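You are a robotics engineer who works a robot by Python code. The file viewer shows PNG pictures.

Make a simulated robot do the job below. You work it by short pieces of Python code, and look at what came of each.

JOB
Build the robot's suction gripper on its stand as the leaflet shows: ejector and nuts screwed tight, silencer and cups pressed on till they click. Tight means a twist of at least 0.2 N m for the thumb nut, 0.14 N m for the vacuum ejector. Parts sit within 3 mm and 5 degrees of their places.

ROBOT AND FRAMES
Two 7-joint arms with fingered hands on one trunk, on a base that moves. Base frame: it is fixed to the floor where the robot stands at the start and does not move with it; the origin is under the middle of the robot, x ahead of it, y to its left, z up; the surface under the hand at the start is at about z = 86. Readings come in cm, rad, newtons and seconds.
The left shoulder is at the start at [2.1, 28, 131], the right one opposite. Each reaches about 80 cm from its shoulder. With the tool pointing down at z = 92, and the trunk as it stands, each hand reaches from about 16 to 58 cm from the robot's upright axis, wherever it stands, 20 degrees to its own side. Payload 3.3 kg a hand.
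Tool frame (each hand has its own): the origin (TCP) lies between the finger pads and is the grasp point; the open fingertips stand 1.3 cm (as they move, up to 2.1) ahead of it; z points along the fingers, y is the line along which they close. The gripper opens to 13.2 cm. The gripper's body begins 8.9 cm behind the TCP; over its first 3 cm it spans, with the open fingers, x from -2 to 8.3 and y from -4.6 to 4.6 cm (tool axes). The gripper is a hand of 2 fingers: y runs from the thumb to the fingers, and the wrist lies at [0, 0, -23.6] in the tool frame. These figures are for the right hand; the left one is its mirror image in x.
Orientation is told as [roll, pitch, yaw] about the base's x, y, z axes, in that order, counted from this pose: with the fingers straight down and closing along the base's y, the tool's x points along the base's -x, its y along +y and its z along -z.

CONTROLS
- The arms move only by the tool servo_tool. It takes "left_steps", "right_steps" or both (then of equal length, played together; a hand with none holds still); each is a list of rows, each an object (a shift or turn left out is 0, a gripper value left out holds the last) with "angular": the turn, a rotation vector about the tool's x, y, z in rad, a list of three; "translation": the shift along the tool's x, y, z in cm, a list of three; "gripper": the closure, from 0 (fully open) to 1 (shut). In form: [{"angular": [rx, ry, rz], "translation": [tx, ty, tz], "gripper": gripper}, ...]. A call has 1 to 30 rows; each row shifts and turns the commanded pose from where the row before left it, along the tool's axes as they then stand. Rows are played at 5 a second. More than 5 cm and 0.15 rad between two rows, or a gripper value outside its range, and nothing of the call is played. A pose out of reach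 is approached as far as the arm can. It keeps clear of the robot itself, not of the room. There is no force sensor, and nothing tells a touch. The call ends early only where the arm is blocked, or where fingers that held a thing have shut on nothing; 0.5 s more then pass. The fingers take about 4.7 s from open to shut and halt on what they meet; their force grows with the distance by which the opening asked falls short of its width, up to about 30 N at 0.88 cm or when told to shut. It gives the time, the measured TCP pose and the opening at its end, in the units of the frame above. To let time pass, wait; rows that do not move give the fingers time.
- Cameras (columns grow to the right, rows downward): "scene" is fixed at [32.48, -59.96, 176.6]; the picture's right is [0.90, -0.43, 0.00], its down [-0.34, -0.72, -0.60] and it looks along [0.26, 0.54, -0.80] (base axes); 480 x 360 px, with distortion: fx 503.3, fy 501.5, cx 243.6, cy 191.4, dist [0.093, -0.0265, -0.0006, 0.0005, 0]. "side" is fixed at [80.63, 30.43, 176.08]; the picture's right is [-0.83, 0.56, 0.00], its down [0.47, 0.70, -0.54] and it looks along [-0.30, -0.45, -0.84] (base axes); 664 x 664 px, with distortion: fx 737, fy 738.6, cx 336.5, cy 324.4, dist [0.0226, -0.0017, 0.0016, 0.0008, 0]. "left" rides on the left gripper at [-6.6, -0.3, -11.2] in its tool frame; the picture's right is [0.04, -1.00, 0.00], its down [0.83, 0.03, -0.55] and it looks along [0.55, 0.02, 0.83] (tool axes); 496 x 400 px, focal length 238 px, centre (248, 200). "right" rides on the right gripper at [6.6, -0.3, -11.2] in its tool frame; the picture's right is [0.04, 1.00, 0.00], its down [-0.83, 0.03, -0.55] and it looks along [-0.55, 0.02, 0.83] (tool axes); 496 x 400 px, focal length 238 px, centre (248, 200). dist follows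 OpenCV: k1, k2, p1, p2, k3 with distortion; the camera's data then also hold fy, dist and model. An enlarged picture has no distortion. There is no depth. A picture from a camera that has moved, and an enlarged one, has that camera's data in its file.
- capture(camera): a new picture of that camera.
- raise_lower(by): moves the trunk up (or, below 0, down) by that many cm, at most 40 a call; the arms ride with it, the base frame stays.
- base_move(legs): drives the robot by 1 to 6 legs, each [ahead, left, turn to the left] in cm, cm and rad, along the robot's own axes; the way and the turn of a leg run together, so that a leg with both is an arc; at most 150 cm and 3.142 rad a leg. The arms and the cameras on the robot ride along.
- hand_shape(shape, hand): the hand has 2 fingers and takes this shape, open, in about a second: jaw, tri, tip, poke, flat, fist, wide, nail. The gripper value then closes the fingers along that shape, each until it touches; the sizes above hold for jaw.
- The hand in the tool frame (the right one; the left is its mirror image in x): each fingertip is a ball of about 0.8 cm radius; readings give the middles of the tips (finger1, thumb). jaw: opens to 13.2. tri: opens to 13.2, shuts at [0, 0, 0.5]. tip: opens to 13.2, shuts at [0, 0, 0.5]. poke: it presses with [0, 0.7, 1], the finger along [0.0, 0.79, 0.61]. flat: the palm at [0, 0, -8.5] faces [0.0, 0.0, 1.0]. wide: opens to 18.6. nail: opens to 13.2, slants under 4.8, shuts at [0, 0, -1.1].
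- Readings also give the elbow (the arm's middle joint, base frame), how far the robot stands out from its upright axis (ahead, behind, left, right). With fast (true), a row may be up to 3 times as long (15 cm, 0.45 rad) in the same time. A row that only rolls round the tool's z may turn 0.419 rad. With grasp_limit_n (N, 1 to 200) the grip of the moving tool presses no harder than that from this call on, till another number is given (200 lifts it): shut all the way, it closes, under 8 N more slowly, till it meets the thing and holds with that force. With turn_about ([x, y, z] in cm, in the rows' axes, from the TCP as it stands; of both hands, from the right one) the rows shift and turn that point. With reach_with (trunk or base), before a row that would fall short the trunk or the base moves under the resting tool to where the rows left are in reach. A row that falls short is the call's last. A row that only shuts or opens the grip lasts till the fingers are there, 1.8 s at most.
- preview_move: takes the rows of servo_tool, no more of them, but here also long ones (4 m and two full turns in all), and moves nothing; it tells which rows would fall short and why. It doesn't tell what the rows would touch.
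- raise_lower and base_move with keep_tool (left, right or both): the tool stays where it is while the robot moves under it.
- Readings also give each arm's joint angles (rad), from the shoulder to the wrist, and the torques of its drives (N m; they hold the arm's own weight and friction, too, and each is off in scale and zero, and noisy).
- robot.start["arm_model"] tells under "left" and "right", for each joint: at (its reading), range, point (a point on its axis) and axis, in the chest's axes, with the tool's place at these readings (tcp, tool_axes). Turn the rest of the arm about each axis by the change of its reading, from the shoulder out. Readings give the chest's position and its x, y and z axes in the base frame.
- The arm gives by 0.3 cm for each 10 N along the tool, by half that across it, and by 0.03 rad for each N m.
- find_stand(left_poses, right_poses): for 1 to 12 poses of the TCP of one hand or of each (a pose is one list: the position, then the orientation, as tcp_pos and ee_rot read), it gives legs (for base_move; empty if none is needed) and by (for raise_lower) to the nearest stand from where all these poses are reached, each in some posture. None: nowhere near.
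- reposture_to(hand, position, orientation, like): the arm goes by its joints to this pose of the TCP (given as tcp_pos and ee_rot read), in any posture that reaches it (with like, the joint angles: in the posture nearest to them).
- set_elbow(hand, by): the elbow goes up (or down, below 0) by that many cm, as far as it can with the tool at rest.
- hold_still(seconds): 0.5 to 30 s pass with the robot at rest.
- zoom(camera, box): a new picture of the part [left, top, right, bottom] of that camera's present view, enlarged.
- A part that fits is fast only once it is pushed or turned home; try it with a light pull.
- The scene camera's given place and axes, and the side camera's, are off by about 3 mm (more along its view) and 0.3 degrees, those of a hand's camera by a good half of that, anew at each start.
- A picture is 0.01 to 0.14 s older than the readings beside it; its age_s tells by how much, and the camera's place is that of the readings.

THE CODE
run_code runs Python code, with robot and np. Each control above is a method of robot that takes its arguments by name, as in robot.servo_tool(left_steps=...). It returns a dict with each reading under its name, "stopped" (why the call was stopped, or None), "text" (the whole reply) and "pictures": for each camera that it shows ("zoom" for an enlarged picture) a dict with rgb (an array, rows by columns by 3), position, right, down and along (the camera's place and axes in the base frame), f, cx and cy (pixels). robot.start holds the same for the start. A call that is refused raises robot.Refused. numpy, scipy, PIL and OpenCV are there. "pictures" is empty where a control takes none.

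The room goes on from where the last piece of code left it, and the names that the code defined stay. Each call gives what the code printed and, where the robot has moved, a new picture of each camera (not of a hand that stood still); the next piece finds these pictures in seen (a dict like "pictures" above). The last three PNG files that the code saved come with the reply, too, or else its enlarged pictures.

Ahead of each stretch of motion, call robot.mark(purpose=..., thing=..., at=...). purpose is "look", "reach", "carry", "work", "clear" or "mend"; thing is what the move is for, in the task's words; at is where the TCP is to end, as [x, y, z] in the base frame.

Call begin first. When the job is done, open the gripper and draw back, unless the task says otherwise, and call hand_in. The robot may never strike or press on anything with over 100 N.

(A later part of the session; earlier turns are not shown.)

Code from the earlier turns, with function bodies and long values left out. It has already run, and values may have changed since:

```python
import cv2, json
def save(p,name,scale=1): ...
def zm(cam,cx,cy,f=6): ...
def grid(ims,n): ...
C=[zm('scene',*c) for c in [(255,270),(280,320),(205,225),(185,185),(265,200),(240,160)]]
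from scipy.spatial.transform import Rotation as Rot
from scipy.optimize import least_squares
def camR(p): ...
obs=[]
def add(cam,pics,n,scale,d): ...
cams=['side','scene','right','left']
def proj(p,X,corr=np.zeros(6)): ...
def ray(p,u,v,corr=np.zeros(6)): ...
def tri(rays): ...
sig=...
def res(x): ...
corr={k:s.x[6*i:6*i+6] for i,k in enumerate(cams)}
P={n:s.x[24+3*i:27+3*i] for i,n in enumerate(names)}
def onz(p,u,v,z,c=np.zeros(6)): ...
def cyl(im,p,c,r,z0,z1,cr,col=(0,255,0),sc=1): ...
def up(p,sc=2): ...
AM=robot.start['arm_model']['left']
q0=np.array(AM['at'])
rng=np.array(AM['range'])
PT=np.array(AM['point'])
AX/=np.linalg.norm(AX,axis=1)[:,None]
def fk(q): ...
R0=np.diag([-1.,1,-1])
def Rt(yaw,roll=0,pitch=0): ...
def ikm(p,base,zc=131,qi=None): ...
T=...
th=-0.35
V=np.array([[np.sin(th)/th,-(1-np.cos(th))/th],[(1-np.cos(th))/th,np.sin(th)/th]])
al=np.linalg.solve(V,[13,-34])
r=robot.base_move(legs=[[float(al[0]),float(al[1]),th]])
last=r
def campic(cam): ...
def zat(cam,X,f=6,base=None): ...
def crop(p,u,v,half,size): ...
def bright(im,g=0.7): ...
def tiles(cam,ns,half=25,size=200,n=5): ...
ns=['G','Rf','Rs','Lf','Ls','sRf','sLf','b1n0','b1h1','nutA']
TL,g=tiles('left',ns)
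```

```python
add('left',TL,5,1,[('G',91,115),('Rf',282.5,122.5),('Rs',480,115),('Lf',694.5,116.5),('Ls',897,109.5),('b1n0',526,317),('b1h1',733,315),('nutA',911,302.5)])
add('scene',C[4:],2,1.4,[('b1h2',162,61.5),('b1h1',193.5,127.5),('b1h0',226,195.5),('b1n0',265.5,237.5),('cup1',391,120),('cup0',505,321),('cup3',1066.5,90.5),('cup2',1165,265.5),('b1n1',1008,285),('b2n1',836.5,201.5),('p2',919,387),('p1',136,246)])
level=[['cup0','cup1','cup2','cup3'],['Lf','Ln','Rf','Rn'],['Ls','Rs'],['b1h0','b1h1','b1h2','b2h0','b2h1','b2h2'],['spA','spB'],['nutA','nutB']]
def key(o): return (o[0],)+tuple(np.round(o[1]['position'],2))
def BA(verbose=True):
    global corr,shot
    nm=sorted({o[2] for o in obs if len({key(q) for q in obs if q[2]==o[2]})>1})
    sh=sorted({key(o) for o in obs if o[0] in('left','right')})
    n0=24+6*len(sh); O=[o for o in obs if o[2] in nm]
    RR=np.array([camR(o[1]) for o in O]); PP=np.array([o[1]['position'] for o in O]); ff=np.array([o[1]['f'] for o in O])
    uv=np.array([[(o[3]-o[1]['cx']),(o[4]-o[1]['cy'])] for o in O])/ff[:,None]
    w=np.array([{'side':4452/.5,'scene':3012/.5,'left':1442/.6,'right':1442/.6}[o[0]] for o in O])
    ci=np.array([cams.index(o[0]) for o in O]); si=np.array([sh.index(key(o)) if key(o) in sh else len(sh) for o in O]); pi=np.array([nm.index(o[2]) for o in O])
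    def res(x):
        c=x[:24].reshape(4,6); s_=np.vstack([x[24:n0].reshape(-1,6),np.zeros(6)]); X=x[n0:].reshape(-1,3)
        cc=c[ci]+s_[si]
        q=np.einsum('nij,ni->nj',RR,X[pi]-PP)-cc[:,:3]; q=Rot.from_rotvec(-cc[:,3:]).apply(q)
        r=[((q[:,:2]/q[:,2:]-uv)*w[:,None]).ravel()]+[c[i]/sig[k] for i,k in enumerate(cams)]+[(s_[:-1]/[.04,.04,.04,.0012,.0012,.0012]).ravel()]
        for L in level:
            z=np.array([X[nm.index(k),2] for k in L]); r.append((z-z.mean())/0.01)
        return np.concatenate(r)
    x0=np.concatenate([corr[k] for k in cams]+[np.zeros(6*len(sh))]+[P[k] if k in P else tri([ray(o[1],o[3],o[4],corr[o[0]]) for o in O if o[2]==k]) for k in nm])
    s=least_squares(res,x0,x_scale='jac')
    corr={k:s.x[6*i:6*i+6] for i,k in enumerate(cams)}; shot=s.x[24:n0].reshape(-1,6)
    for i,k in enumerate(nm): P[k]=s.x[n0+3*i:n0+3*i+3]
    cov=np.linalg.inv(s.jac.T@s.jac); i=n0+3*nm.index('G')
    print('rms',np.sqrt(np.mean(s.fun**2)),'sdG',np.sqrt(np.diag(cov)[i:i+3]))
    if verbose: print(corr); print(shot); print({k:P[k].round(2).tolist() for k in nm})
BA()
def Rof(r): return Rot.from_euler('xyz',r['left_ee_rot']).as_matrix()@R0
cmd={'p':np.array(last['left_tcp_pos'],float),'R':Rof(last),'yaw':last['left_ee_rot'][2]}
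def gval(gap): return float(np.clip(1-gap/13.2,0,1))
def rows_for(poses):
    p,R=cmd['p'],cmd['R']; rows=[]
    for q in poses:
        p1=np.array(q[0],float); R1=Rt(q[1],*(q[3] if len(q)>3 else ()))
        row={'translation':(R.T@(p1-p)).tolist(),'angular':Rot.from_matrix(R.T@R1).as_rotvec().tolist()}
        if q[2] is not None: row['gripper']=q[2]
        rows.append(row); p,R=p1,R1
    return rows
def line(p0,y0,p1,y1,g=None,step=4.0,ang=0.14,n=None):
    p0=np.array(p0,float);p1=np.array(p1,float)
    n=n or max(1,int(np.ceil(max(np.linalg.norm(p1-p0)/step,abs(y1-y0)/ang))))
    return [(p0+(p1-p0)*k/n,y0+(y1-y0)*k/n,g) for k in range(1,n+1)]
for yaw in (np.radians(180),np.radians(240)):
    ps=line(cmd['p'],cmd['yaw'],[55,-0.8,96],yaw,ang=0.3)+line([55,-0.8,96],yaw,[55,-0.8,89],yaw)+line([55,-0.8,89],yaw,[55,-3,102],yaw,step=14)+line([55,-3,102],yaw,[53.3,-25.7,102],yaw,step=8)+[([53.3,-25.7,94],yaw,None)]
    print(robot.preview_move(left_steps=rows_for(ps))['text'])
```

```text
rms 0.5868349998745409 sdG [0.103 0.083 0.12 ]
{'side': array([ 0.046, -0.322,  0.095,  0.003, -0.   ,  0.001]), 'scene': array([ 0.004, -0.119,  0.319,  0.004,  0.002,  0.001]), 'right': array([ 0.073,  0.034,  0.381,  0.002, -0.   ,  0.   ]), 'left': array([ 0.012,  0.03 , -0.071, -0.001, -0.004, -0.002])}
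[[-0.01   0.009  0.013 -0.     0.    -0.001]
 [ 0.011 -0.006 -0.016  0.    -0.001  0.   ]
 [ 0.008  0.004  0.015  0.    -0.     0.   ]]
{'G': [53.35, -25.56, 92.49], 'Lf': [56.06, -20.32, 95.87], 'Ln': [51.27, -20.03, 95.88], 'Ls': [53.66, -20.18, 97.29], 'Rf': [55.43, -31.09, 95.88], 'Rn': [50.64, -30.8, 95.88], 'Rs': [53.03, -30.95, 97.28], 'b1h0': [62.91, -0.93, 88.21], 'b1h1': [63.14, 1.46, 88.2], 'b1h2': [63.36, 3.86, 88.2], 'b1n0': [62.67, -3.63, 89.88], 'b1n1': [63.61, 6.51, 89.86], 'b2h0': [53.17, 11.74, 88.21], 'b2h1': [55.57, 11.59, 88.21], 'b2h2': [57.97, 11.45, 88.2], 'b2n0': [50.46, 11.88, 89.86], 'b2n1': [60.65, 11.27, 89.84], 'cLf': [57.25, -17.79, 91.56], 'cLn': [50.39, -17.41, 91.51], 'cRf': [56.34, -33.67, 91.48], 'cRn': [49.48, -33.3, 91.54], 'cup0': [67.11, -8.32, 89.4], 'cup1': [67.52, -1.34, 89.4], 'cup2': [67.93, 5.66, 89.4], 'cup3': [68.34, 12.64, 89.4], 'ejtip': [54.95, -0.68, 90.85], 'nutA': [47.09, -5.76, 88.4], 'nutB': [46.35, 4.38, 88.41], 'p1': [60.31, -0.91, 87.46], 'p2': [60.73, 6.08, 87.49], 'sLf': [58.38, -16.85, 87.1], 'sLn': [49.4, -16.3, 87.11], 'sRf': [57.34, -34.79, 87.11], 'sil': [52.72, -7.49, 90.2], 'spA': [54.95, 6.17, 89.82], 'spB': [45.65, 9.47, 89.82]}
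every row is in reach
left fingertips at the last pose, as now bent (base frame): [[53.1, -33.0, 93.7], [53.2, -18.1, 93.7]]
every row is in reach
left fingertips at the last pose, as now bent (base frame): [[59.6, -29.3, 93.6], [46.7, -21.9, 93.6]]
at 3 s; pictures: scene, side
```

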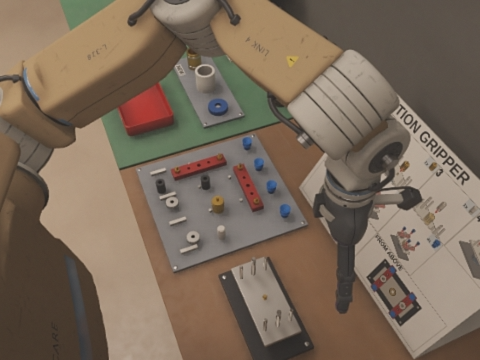

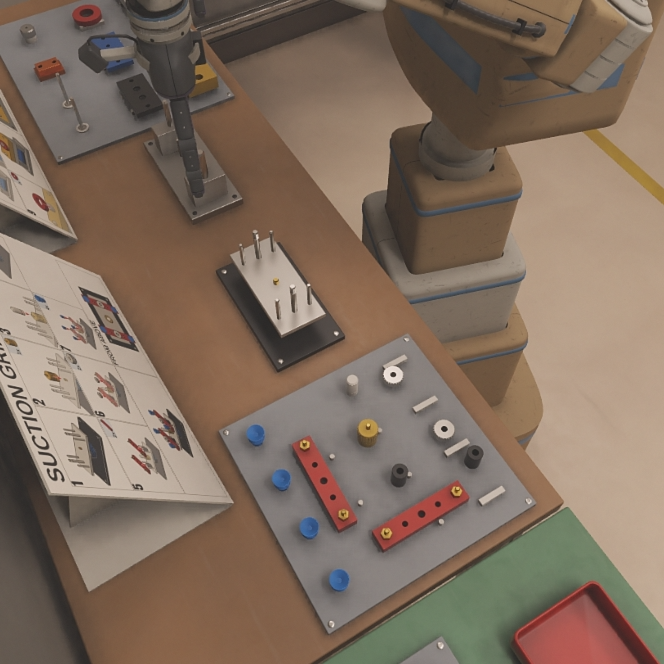

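```python
log=[]
def wrap(a): return (a+np.pi)%(2*np.pi)-np.pi
def show(r):
    e=np.array(r['left_tcp_pos'])-cmd['p']; er=Rot.from_matrix(Rof(r)@cmd['R'].T).as_rotvec()
    print('t',r['clock'],'tcp',r['left_tcp_pos'],'err',e.round(2),'rot err',er.round(4),'yaw',round(np.degrees(cmd['yaw']),1),'gap',r['left_finger_gap'],'stop',r['stopped'])
    print('   q',r['left_joint angles'],'tau',r['left_joint torques'],'tips',np.array(r['left_fingertips']).tolist())
def go(poses,quiet=False,**kw):
    global last
    for i in range(0,len(poses),30):
        ps=poses[i:i+30]
        r=robot.servo_tool(left_steps=rows_for(ps),**kw); last=r
        q=ps[-1]; cmd['p']=np.array(q[0],float); cmd['yaw']=q[1]; cmd['R']=Rt(q[1],*(q[3] if len(q)>3 else ()))
        log.append((cmd['p'].copy(),cmd['yaw'],{k:v for k,v in r.items() if k!='pictures'}))
        if not quiet: show(r)
        if r['stopped']: print(r['text']); raise RuntimeError('stopped')
    return r
def path(way,y1,g=None,step=4.2,ang=0.145,rad=4.0,yspan=(0,1),gfrom=0):
    W=[cmd['p']]+[np.array(w,float) for w in way]; pts=[W[0]]
    for a,b,c in zip(W,W[1:],W[2:]):
        la,lc=np.linalg.norm(a-b),np.linalg.norm(c-b)
        s_=b+(a-b)*min(rad,la*.5)/la; e=b+(c-b)*min(rad,lc*.5)/lc
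        pts+=[(1-t)**2*s_+2*t*(1-t)*b+t*t*e for t in np.linspace(0,1,15)]
    pts=np.array(pts+[W[-1]]); d=np.r_[0,np.cumsum(np.linalg.norm(np.diff(pts,axis=0),axis=1))]; L=d[-1]
    s=np.linspace(0,L,600); y0=cmd['yaw']
    ys=y0+(y1-y0)*np.clip((s/L-yspan[0])/(yspan[1]-yspan[0]),0,1)
    vmax=np.minimum(step,np.sqrt(0.7**2+2*0.9*np.minimum(s,L-s)))
    dt=np.maximum(np.diff(s)/vmax[1:],np.abs(np.diff(ys))/ang); t=np.r_[0,np.cumsum(dt)]
    n=int(np.ceil(t[-1])); out=[]
    for k in range(1,n+1):
        sk=np.interp(t[-1]*k/n,t,s)
        out.append((np.array([np.interp(sk,d,pts[:,j]) for j in range(3)]),float(np.interp(sk,s,ys)),g if sk/L>=gfrom else None))
    return out
ej=P['ejtip']
go(path([[ej[0],ej[1],101],[ej[0],ej[1],94.5]],np.radians(87),gval(4.6)))
print(last['text'])
```

```text
t 7.0 tcp [54.89, -0.61, 94.73] err [-0.06  0.07  0.23] rot err [ 0.002 -0.    -0.   ] yaw 87.0 gap 4.52 stop None
   q [1.913, 1.316, -2.239, 2.014, -1.225, -0.072, -0.613] tau [8.17, -4.21, 4.76, -0.28, 0.01, 0.04, -0.12] tips [[-0.03, 3.17, 0.49], [0.0, -3.15, 0.5]]
clock: 7.0
left_tcp_pos: [54.89, -0.61, 94.73]
left_ee_rot: [0.0, -0.002, 1.518]
left_finger_gap: 4.52
left_shape: jaw
left_fingertips: [[-0.03, 3.17, 0.49], [0.0, -3.15, 0.5]]
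left_joint angles: [1.913, 1.316, -2.239, 2.014, -1.225, -0.072, -0.613]
left_joint torques: [8.17, -4.21, 4.76, -0.28, 0.01, 0.04, -0.12]
left_elbow: [42.89, 14.22, 132.35]
right_tcp_pos: [43.39, -61.34, 115.79]
right_ee_rot: [-0.002, 0.002, -0.354]
right_finger_gap: 13.19
right_shape: jaw
right_fingertips: [[0.06, 7.39, 0.5], [-0.11, -7.38, 0.53]]
right_joint angles: [2.297, 0.23, -2.026, 1.724, -1.197, 0.649, 1.456]
right_joint torques: [12.19, 0.4, 4.36, -3.09, -0.05, -0.03, 0.03]
right_elbow: [24.92, -72.43, 149.12]
left joints allow a turn about the tool's z of: [2.269, -3.491]
trunk travel left (down, up): [-59.1, 16.9]
robot x, y, heading: [13.04, -34.2, -0.355]
stands out: [42.4, 28.7, 62.8, 38.3]
chest position: [13.48, -34.02, 130.98]
chest axes: [[0.9378, -0.3471, -0.0088], [0.3471, 0.9378, -0.0016], [0.0088, -0.0016, 1.0]]
at 7 s; pictures: scene, left, side
```

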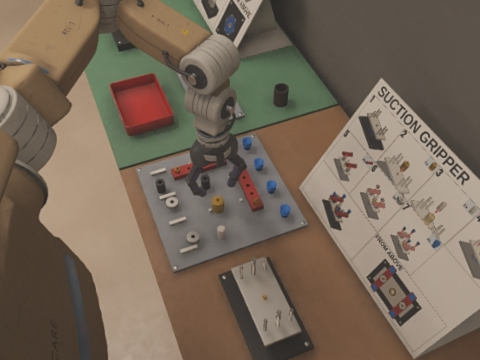

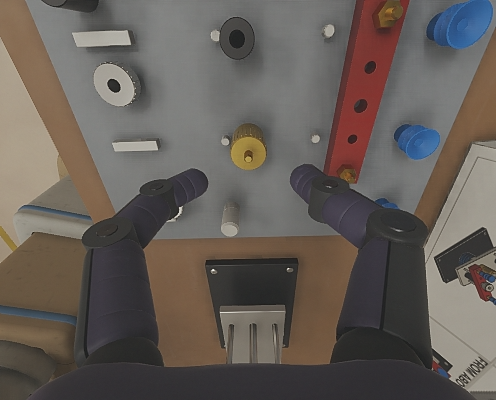

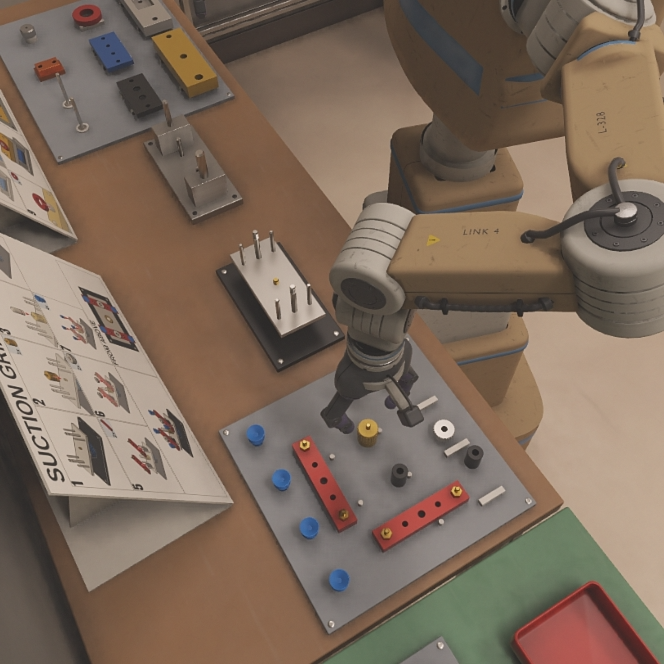

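```python
ns=['ejtip','spA','nutB','p1','p2','b1h0','b1h1','b1h2','sil','sLn']
TL,g=tiles('left',ns,half=60,size=240); save(g,'a.png')
tc=np.array(last['left_tcp_pos'])
A=zat('scene',tc+[0,0,3],5);B=zat('side',tc+[0,0,2],5); Lf=zm('left',248,200,1.25)
save(grid([bright(up(A,1.8)),bright(B['rgb'])],2),'b.png'); save(bright(Lf['rgb']),'c.png',2)
```

```text
at 7 s; pictures: a.png, b.png, c.png
```

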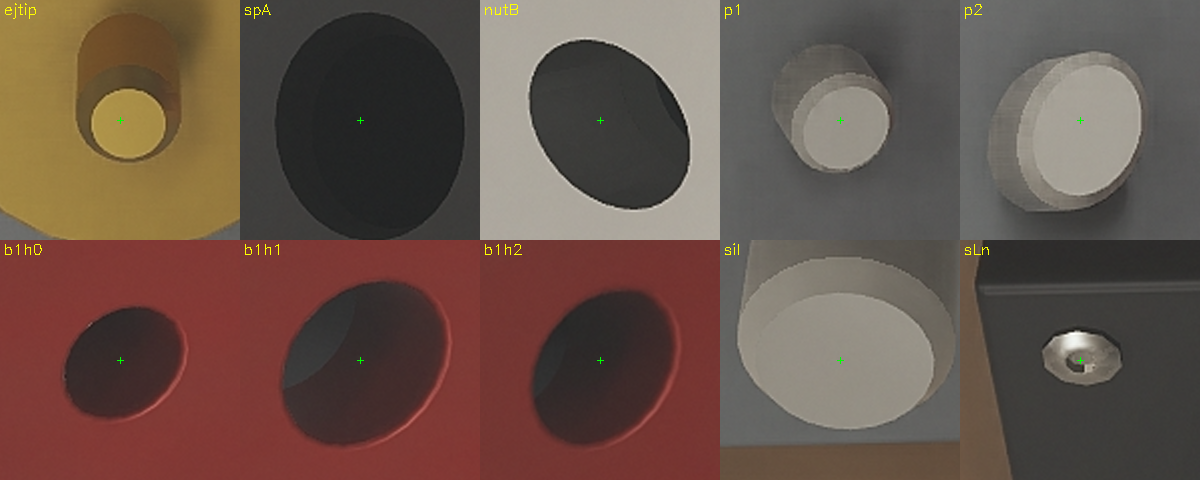

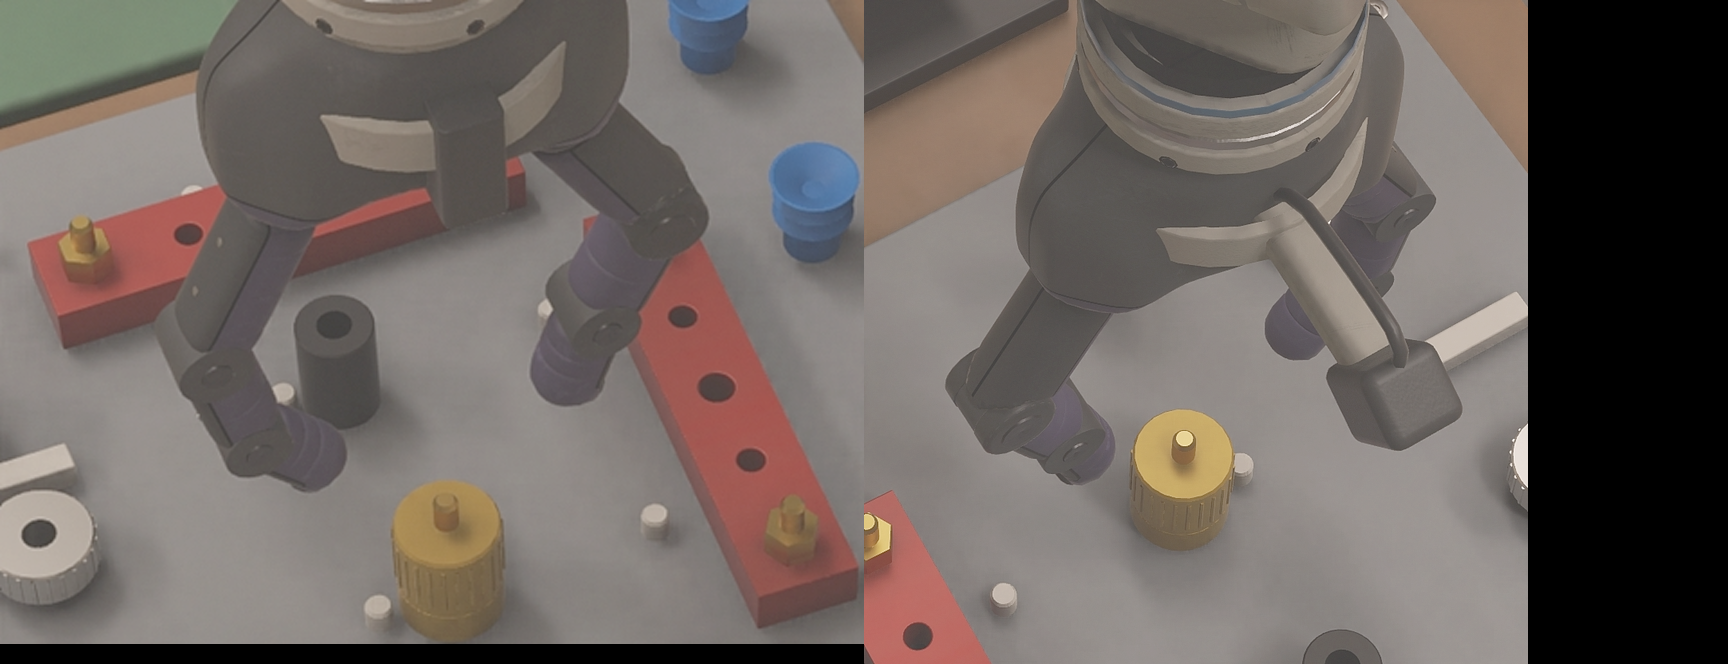

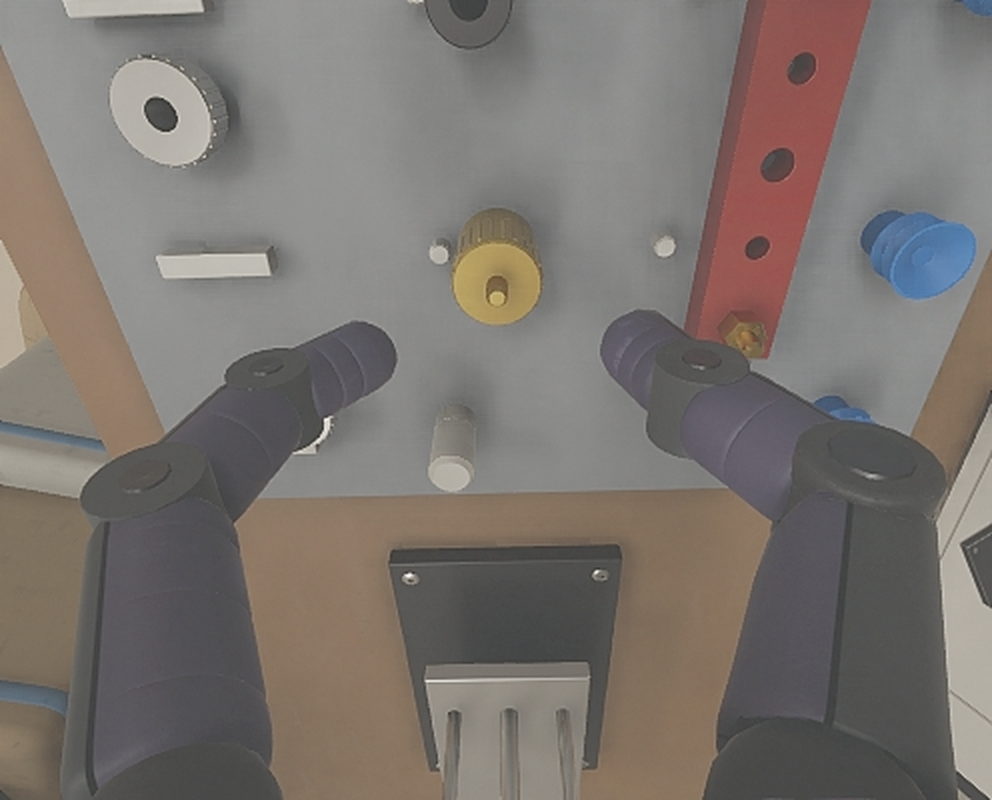

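```python
add('left',TL,5,1,[('ejtip',128.5,123.5),('spA',370.5,126.5),('nutB',609.5,124.5),('p1',846.5,128),('p2',1087.5,130.5),('b1h0',125,363.5),('b1h1',365.5,363.5),('b1h2',606,368),('sil',845,361)])
BA(False); print(corr['left'],shot,P['ejtip'],P['G'])
def totool(X,r=None):
    r=r or last; return Rof(r).T@(np.asarray(X)-np.array(r['left_tcp_pos']))
def fromtool(x,r=None):
    r=r or last; return np.asarray(x,float)@Rof(r).T+np.array(r['left_tcp_pos'])
def ontx(p,u,v,x,cam='left'):
    o,d=ray(p,u,v,corr[cam]); o=totool(o); d=Rof(last).T@d; return o+d*(x-o[0])/d[0]
print(totool(tri([ray(Lf,871/2,452/2,corr['left']),ray(B,1010-864,433,corr['side'])])),totool(tri([ray(Lf,702/2,359/2,corr['left']),ray(B,1085-864,457,corr['side'])])))
for q in [(263,367),(702,359),(145,475),(871,452)]: print(ontx(Lf,q[0]/2,q[1]/2,-1.05))
for q in [(210,380),(252,457),(675,222),(611,333)]: print(ontx(A,q[0]/1.8,q[1]/1.8,1.05,'scene'))
for q in [(360,357),(640,350),(397,357),(600,350)]: print(ontx(Lf,q[0]/2,q[1]/2,0))
```

```text
rms 0.5906283444544942 sdG [0.044 0.042 0.112]
[-0.001  0.013 -0.091 -0.001 -0.003 -0.002] [[-0.008  0.007  0.016 -0.     0.    -0.   ]
 [-0.004 -0.001 -0.001  0.     0.    -0.   ]
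 [ 0.012 -0.005 -0.019  0.    -0.001  0.   ]
 [ 0.009  0.006  0.016  0.    -0.     0.   ]] [54.99  -0.68  90.839] [ 53.379 -25.559  92.482]
[-0.857 -5.73  -4.241] [-1.199 -3.909 -1.762]
[-1.05   4.304 -1.415]
[-1.05  -3.936 -1.662]
[-1.05   5.036 -4.51 ]
[-1.05  -5.561 -4.463]
[ 1.05   5.364 -4.703]
[ 1.05   4.646 -1.546]
[ 1.05  -5.558 -5.028]
[ 1.05  -3.991 -1.818]
[0.    3.038 0.736]
[ 0.    -3.346  0.623]
[0.    2.174 0.678]
[ 0.    -2.456  0.685]
at 7 s; pictures: none, as the robot has not moved
```

```python
def err(): return np.array(last['left_tcp_pos'])-cmd['p']
def hold(g=None,n=1): return [(cmd['p'].copy(),cmd['yaw'],g)]*n
tgt=np.array([P['ejtip'][0],P['ejtip'][1],89.95])-err()
ps=path([tgt],cmd['yaw'],gval(3.8))
go(ps)
print(np.array(last['left_tcp_pos'])-P['ejtip'])
```

```text
t 8.2 tcp [54.98, -0.63, 89.88] err [-0.07  0.12  0.16] rot err [ 0.002  0.005 -0.002] yaw 87.0 gap 3.83 stop None
   q [1.648, 1.279, -2.136, 1.916, -1.093, -0.145, -0.674] tau [8.53, -0.86, 4.68, 0.53, 0.11, -0.1, -0.19] tips [[-0.08, 2.72, 0.48], [0.03, -2.8, 0.49]]
[-0.01   0.05  -0.959]
at 8 s; pictures: scene, left, side
```

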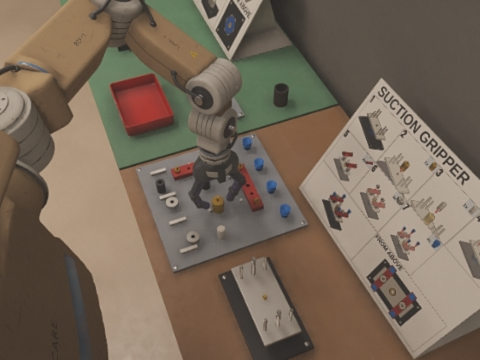

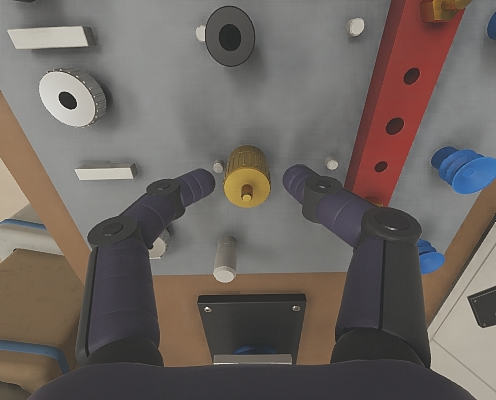

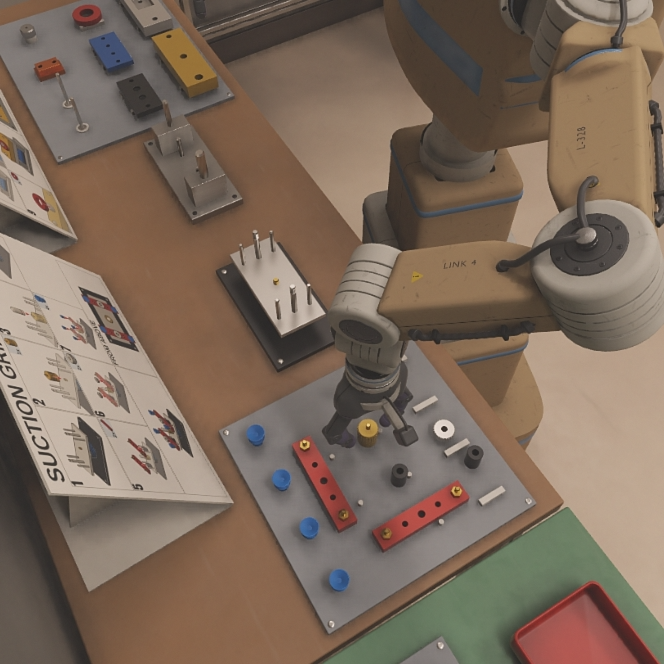

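```python
def ball(im,p,X,r,cr,sc=1,col=(255,0,0)):
    o,_=ray(p,0,0,cr); d=X-o; L=np.linalg.norm(d); d/=L; a=np.cross(d,[1,0.3,0]);a/=np.linalg.norm(a);b=np.cross(d,a)
    t=np.linspace(0,2*np.pi,50); rr=r*L/np.sqrt(L*L-r*r)
    for k in proj(p,X+rr*(np.outer(np.cos(t),a)+np.outer(np.sin(t),b)),cr)*sc: cv2.circle(im,(int(k[0]),int(k[1])),0,col,-1)
def look3(X,half=3.0,cyls=(),tips=True,name='a.png',size=560,cs=('scene','side','left')):
    out=[];ims=[]
    for cam in cs:
        b=campic(cam); dist=np.dot(np.array(X)-b['position'],b['along'])
        H=b['rgb'].shape[0]; f=min(6,max(1.0,H/2/(half*b['f']/dist)))
        z=zat(cam,X,f,b); u,v=proj(z,X,corr[cam]); q=crop(z,u,v,half*z['f']/dist,size); q['cam']=cam; out.append(q)
        im=bright(q['rgb'],0.75)
        if tips:
            for t in last['left_fingertips']: ball(im,q,fromtool(t),0.85,corr[cam])
        for c in cyls: cyl(im,q,*c,corr[cam])
        ims.append(im)
    save(grid(ims,3),name); return out
V=look3(P['ejtip']-[0,0,1.5],4,[(P['ejtip'],1.3,86.99,89.99),(P['ejtip'],0.21,90.84,90.84)])
TL,g=tiles('left',['ejtip','spA','nutB','p1','p2','b1h0','b1h1','b1h2','sil'],half=80,size=240); save(g,'b.png')
```

```text
at 8 s; pictures: a.png, b.png
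```

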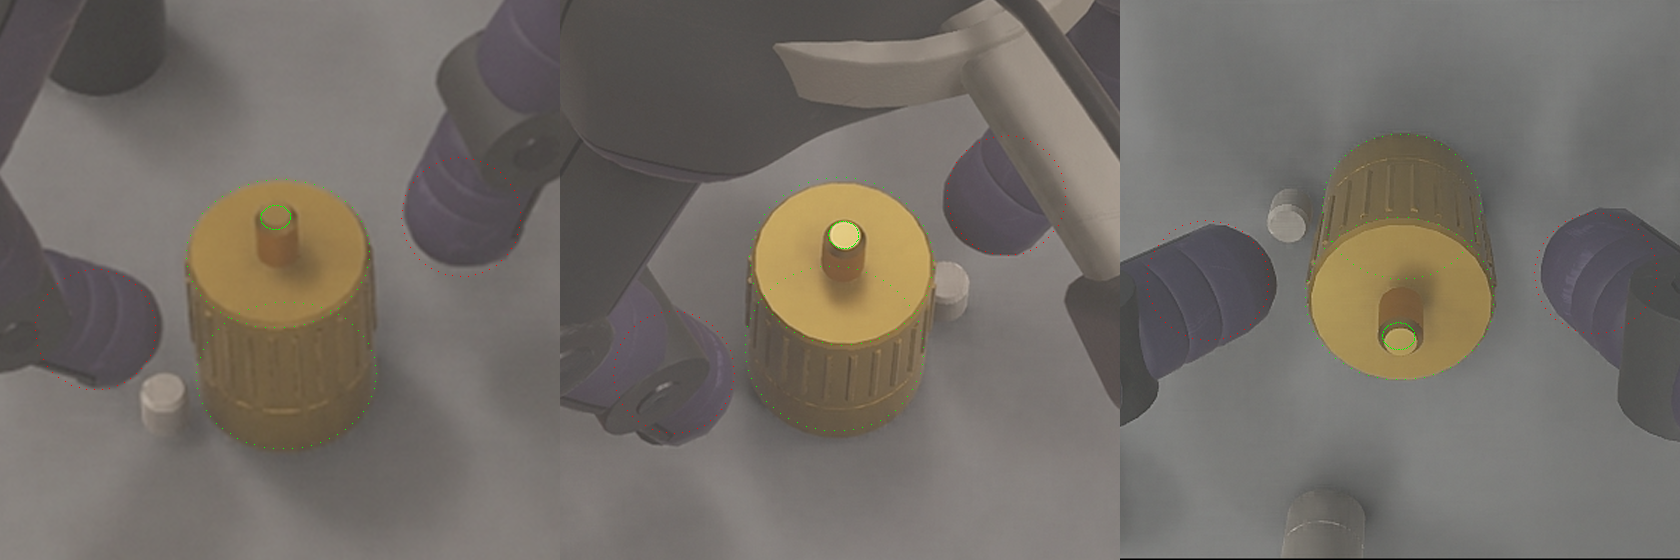

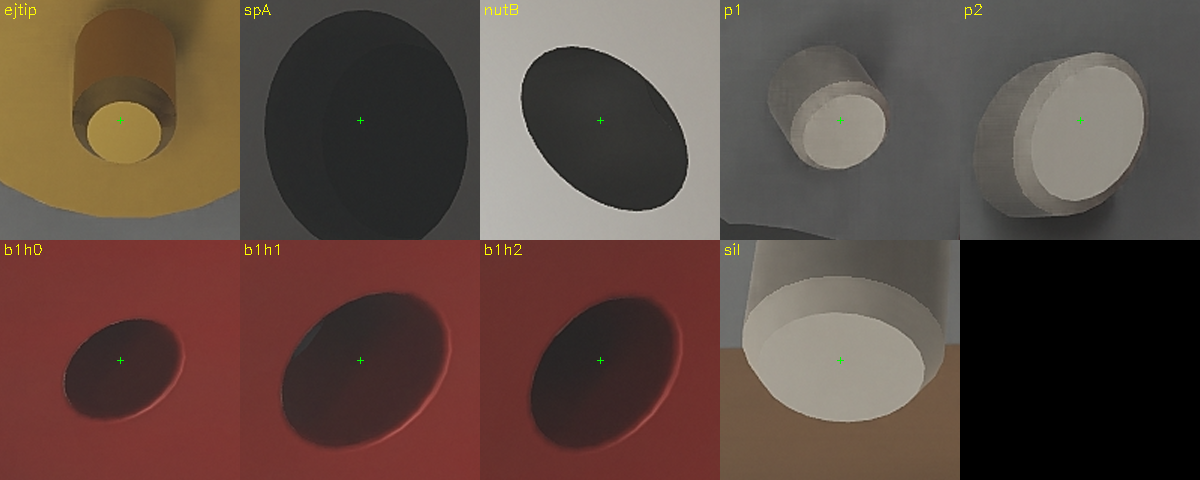

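```python
add('left',TL,5,1,[('ejtip',124.5,132.5),('nutB',604.5,129),('p1',844.5,131.5),('p2',1087.5,133.5),('b1h0',124,369.5),('b1h1',365.5,370.5),('b1h2',606,373.5),('sil',842,367)])
BA(False); print(corr['left'],shot,P['ejtip'],P['G'])
go(hold(1.0),grasp_limit_n=15)
V=look3(P['ejtip']-[0,0,1.5],3,[(P['ejtip'],1.3,86.99,89.99),(P['ejtip'],0.21,90.84,90.84)])
Lf=zm('left',248,200,1.25); save(bright(Lf['rgb']),'c.png',2)
```

```text
rms 0.5930790782942171 sdG [0.039 0.037 0.11 ]
[-0.001 -0.006 -0.098 -0.001 -0.003 -0.002] [[-0.003  0.006  0.014 -0.     0.    -0.   ]
 [ 0.008  0.028  0.     0.     0.     0.   ]
 [-0.016 -0.035  0.004 -0.     0.    -0.001]
 [ 0.01   0.001 -0.022  0.    -0.001  0.001]
 [ 0.009  0.007  0.016  0.    -0.     0.   ]] [55.005 -0.69  90.861] [ 53.395 -25.562  92.497]
t 9.6 tcp [54.97, -0.61, 89.89] err [-0.08  0.14  0.17] rot err [ 0.002  0.003 -0.   ] yaw 87.0 gap 2.17 stop None
   q [1.648, 1.283, -2.136, 1.918, -1.093, -0.147, -0.674] tau [8.31, -1.93, 5.04, -0.08, -0.01, -0.08, -0.07] tips [[0.04, 1.85, 0.47], [-0.02, -1.75, 0.42]]
at 10 s; pictures: scene, left, side, a.png, c.png
```

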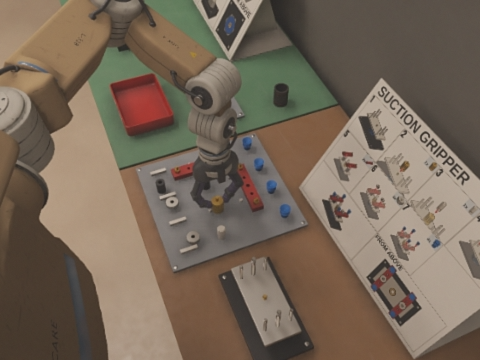

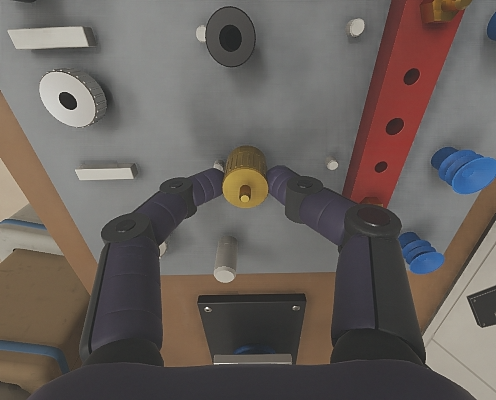

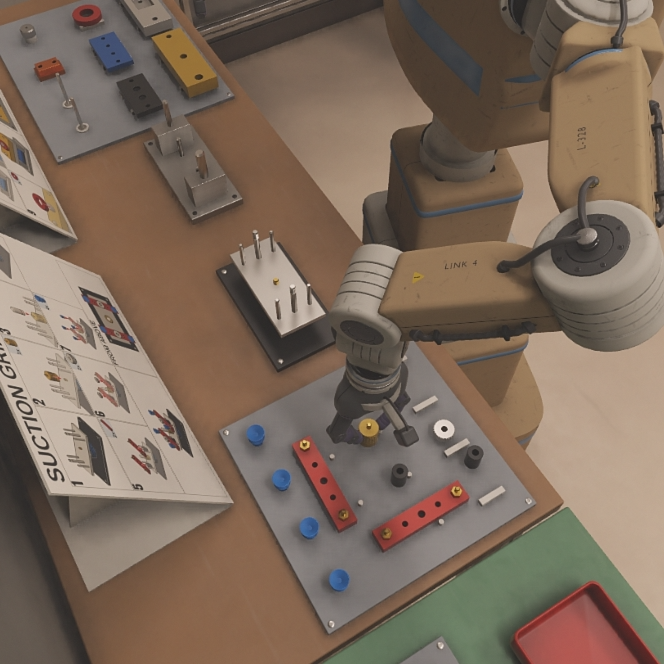

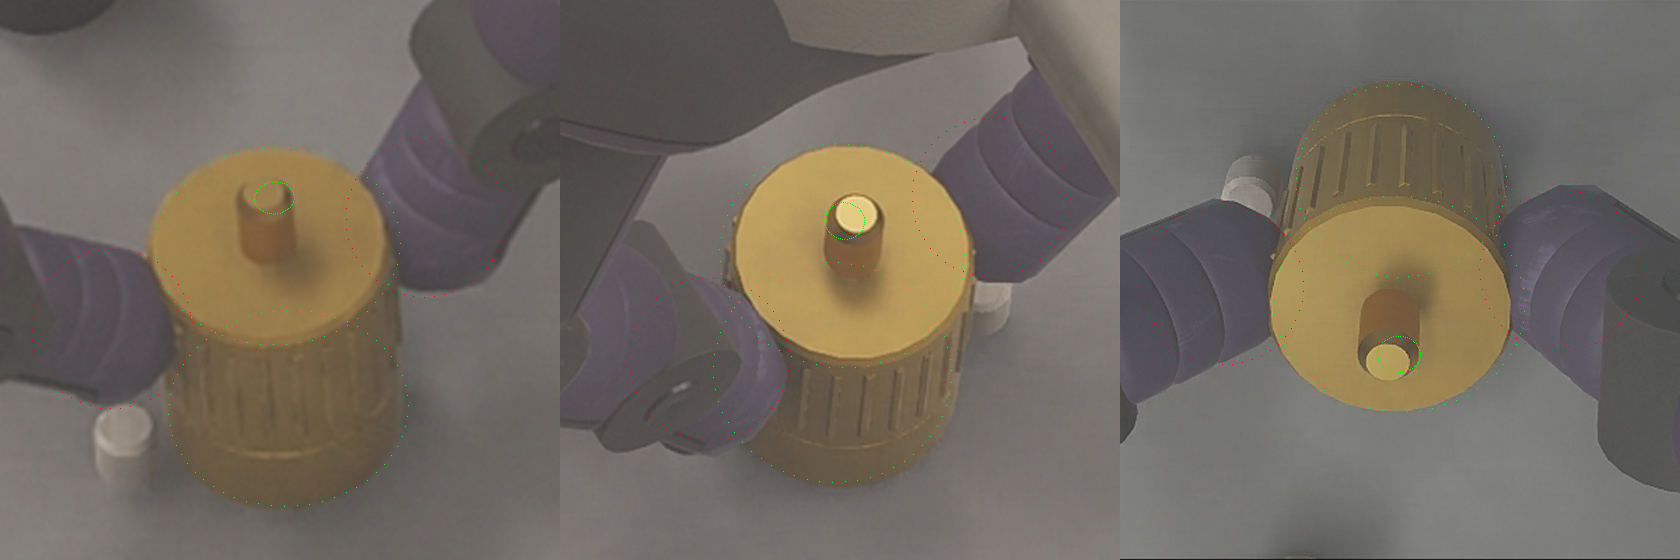

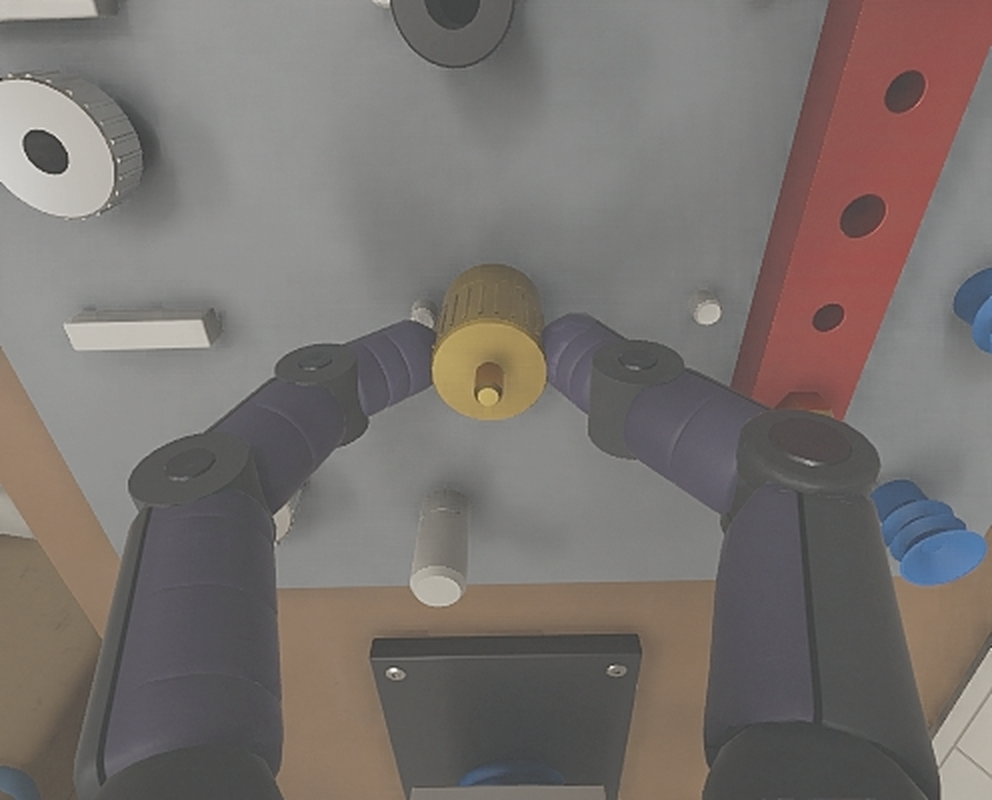

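```python
for q in [(315,362),(637,358),(188,466),(810,442)]: print('c',ontx(Lf,q[0]/2,q[1]/2,-1.1))
for q in [(276,370),(684,368),(130,487),(879,465)]: print('edge',ontx(Lf,q[0]/2,q[1]/2,-1.0))
for q in [(272,380),(205,432),(690,370),(768,412)]: print('back',ontx(Lf,q[0]/2,q[1]/2,-0.6))
print(totool(tri([ray(V[0],265,195,corr['scene']),ray(V[1],856.5-560,214,corr['side']),ray(V[2],1387.5-1120,361.5,corr['left'])])))
```

```text
c [-1.1    3.302 -1.454]
c [-1.1   -2.726 -1.737]
c [-1.1    4.434 -4.453]
c [-1.1   -4.731 -4.356]
edge [-1.     4.051 -1.531]
edge [-1.    -3.532 -1.984]
edge [-1.     5.183 -4.769]
edge [-1.    -5.523 -4.796]
back [-0.6    4.325 -1.228]
back [-0.6    4.974 -2.912]
back [-0.6   -3.849 -1.405]
back [-0.6   -4.783 -2.874]
[ 0.065  0.075 -1.055]
at 10 s; pictures: none, as the robot has not moved
```

```python
G=P['G']
robot.mark(purpose='carry',thing='vacuum ejector',at=[float(G[0]),float(G[1]),95.0])
c=cmd['p']
ps=path([[c[0],c[1],96],[c[0]-.3,c[1]-7,103],[G[0]+.05,G[1]-.05,103],[G[0]+.05,G[1]-.05,95.9]],np.radians(212),yspan=(0.08,0.9),rad=3)
print(len(ps)); go(ps)
tc=np.array(last['left_tcp_pos'])
V=look3(tc-[0,0,1.3],3,[(G,1.3,tc[2]-2.85,tc[2]+.15),(G,0.21,tc[2]+1.03,tc[2]+1.03)],tips=False)
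```

```text
20
t 14.1 tcp [53.28, -25.54, 96.1] err [-0.16  0.07  0.2 ] rot err [-0.001  0.003 -0.002] yaw 212.0 gap 2.13 stop None
   q [1.763, 0.494, -2.03, 1.944, -1.166, 0.021, 2.327] tau [13.61, -0.21, 5.21, -0.32, 0.15, -0.09, -0.02] tips [[0.04, 1.85, 0.47], [-0.02, -1.75, 0.42]]
at 14 s; pictures: scene, left, side, a.png
```

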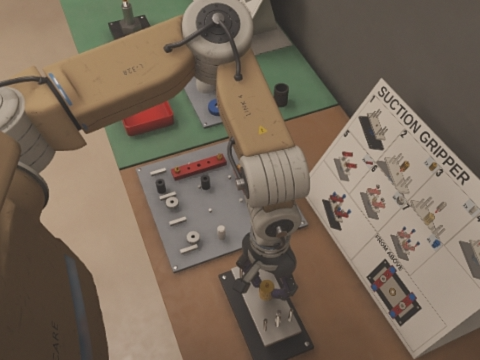

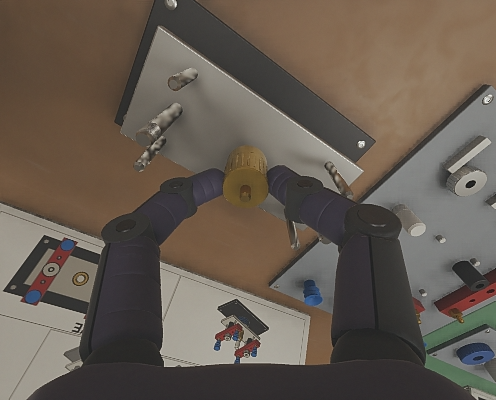

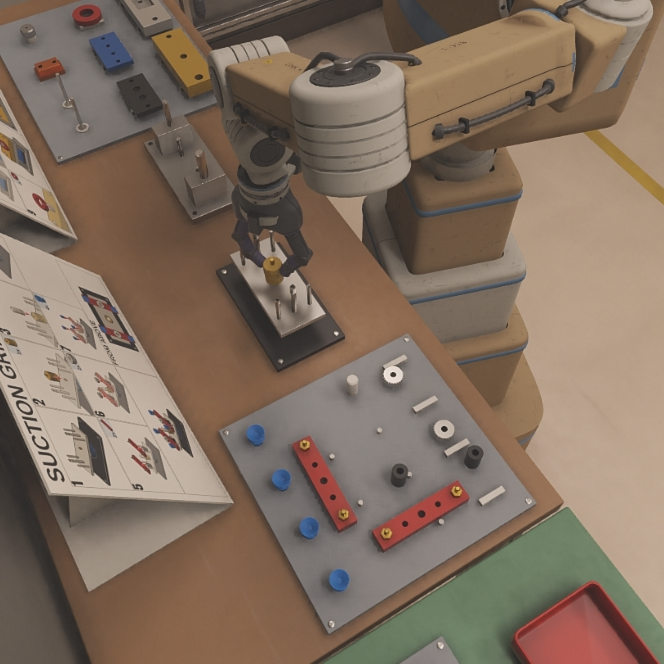

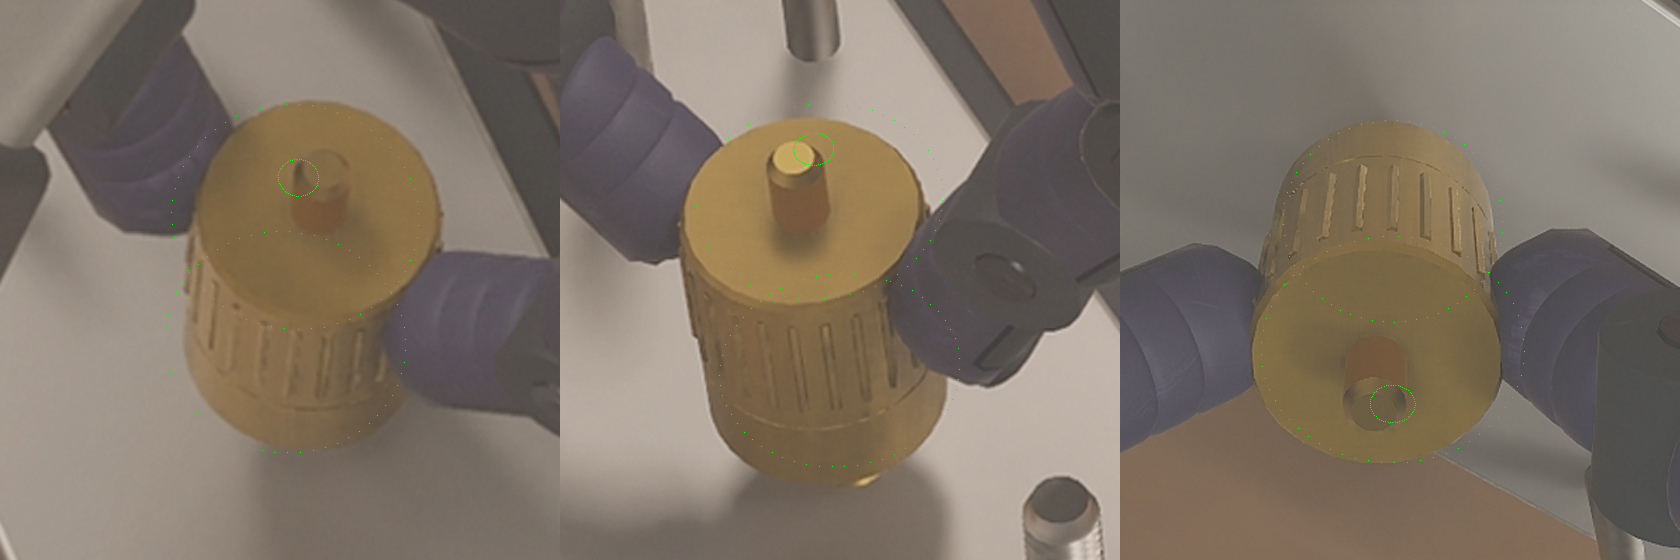

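```python
r=robot.capture(camera='left'); print(r['text']); print(r.keys())
b=r['pictures']['left']
# nominal camera in tool frame from the start
s0=robot.start; Rc0=Rof(s0).T@camR(s0['pictures']['left']); pc0=totool(s0['pictures']['left']['position'],s0); print(pc0)
def tool_from_pic(p,c=np.zeros(6)):
    R=camR(p); pos=np.array(p['position'])+R@c[:3]; R=R@Rot.from_rotvec(c[3:]).as_matrix()
    Rt_=R@Rc0.T; return pos-Rt_@pc0,Rt_
print(tool_from_pic(b)[0],tool_from_pic(V[2])[0],tool_from_pic(seen['left'])[0])
X=tri([ray(V[0],324.5,172,corr['scene']),ray(V[1],793-560,158,corr['side'])]); print(X,X-G)
ns=['Rn','Rs','Rf','sLn','sil','nutA']
TL,g=tiles('left',ns,half=80,size=240,n=3); save(g,'b.png')
```

```text
taken
dict_keys(['stopped', 'text', 'taken', 'pictures'])
[ -6.63   -0.383 -11.22 ]
[ 53.53  -25.616  96.03 ] [ 53.53  -25.616  96.03 ] [ 53.53  -25.616  96.03 ]
[ 53.653 -25.605  97.121] [ 0.258 -0.043  4.625]
at 14 s; pictures: b.png
```

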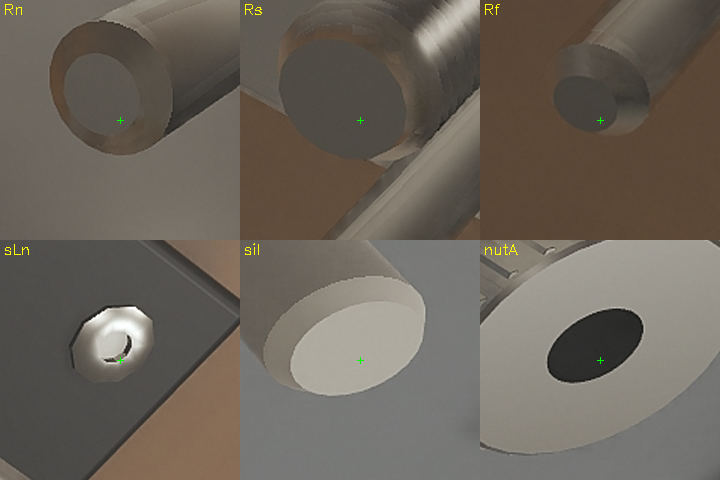

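```python
from scipy.ndimage import gaussian_filter, map_coordinates
from scipy.optimize import minimize
def circ3(c,ax,r,h,t):
    a=np.cross([0,1,0],ax);a/=np.linalg.norm(a);b=np.cross(ax,a)
    nrm=np.outer(np.cos(t),a)+np.outer(np.sin(t),b)
    return c+ax*h+r*nrm,nrm
def fitpart(V,c0,circles,tilt=True,name='b.png',prior=0.25):
    # circles: (radius, height along the axis from the reference, 'top'|'near'|'far')
    t=np.linspace(0,2*np.pi,90,endpoint=False); x=np.r_[c0,0,0].astype(float)
    def pts(x,q):
        ax=np.array([x[3]/3*tilt,x[4]/3*tilt,1.]);ax/=np.linalg.norm(ax); o=np.array(q['position']); d=(o-x[:3])*[1,1,0]; d/=np.linalg.norm(d); U=[];N=[]
        for r,h,kind in circles:
            X,n=circ3(x[:3],ax,r,h,t); n0=np.c_[np.cos(t),np.sin(t),0*t]; d0=(o-np.array(c0))*[1,1,0]; s_=n0@d0/np.linalg.norm(d0)
            m={'top':s_>-2,'near':s_>0,'far':s_<0}[kind]
            u=proj(q,X[m],corr[q['cam']]); tg=proj(q,X[m]+0.01*np.cross(ax,n[m]),corr[q['cam']])-u; nn=np.c_[tg[:,1],-tg[:,0]]; nn/=np.linalg.norm(nn,axis=1)[:,None]
            U.append(u);N.append(nn)
        return np.vstack(U),np.vstack(N)
    Gs=[]
    for q in V:
        I=np.log(q['rgb'].astype(float)+15)
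        gx=gaussian_filter(I,(1.6,1.6,0),order=(0,1,0));gy=gaussian_filter(I,(1.6,1.6,0),order=(1,0,0))
        T=np.array([(gx*gx).sum(2),(gx*gy).sum(2),(gy*gy).sum(2)]); m=np.sqrt(T[0]+T[2]); mx=cv2.dilate(m,np.ones((9,9)))
        Gs.append(T/(mx**2+0.012**2))
    for sg in (9,4,1):
        Bs=[gaussian_filter(T,(0,sg,sg)) for T in Gs]
        def cost(x):
            s=0
            for q,B in zip(V,Bs):
                u,n=pts(x,q); v=[map_coordinates(B[k],[u[:,1]-.5,u[:,0]-.5],order=1) for k in range(3)]
                s+=np.mean((v[0]-v[2])*(n[:,0]**2-n[:,1]**2)+4*v[1]*n[:,0]*n[:,1])
            return -s+0.002*np.sum((x[:3]-c0)**2)/prior**2+0.002*np.sum(x[3:]**2)/0.15**2
        st_=np.vstack([x,x+np.eye(5)*0.012*sg]); x=minimize(cost,x,method='Nelder-Mead',options={'initial_simplex':st_,'xatol':1e-3,'fatol':1e-5,'maxfev':600}).x
    ims=[]
    for q in V:
        im=bright(q['rgb'],.75)
        for k in pts(x,q)[0]: cv2.circle(im,(int(k[0]),int(k[1])),0,(255,0,0),-1)
        ims.append(im)
    save(grid(ims,3),name); ax=np.array([x[3]/3*tilt,x[4]/3*tilt,1.]);ax/=np.linalg.norm(ax)
    print('fit foot',x[:3],'axis',ax,'score',round(-cost(x)/len(V),3)); return x[:3],ax
EJ=[(0.21,3.9,'top'),(1.25,3.05,'top'),(1.28,0.03,'near')]
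c,ax=fitpart(V[:2],G+[.18,0,.7],EJ); print(c-G)
d=np.r_[(G-c)[:2],0]
if np.linalg.norm(d-[-.18,-.03,0])<0.07:
    p=cmd['p'].copy(); y=cmd['yaw']
    go([(p+d+[0,0,-0.3],y,None),(p+d+[0,0,-0.55],y,None),(p+d+[0,0,-0.8],y,None),(p+d+[0,0,-1.05],y,None)])
    V=look3(G+[0,0,1.5],3,[(G,1.28,92.15,95.2),(G,0.21,96.05,96.05)],tips=False)
    c,ax=fitpart(V[:2],G+[0,0,-.3],EJ); print(c-G)
```

```text
fit foot [ 53.553 -25.659  93.253] axis [0.023 0.024 0.999] score 0.313
[ 0.158 -0.097  0.756]
at 14 s; pictures: b.png
```

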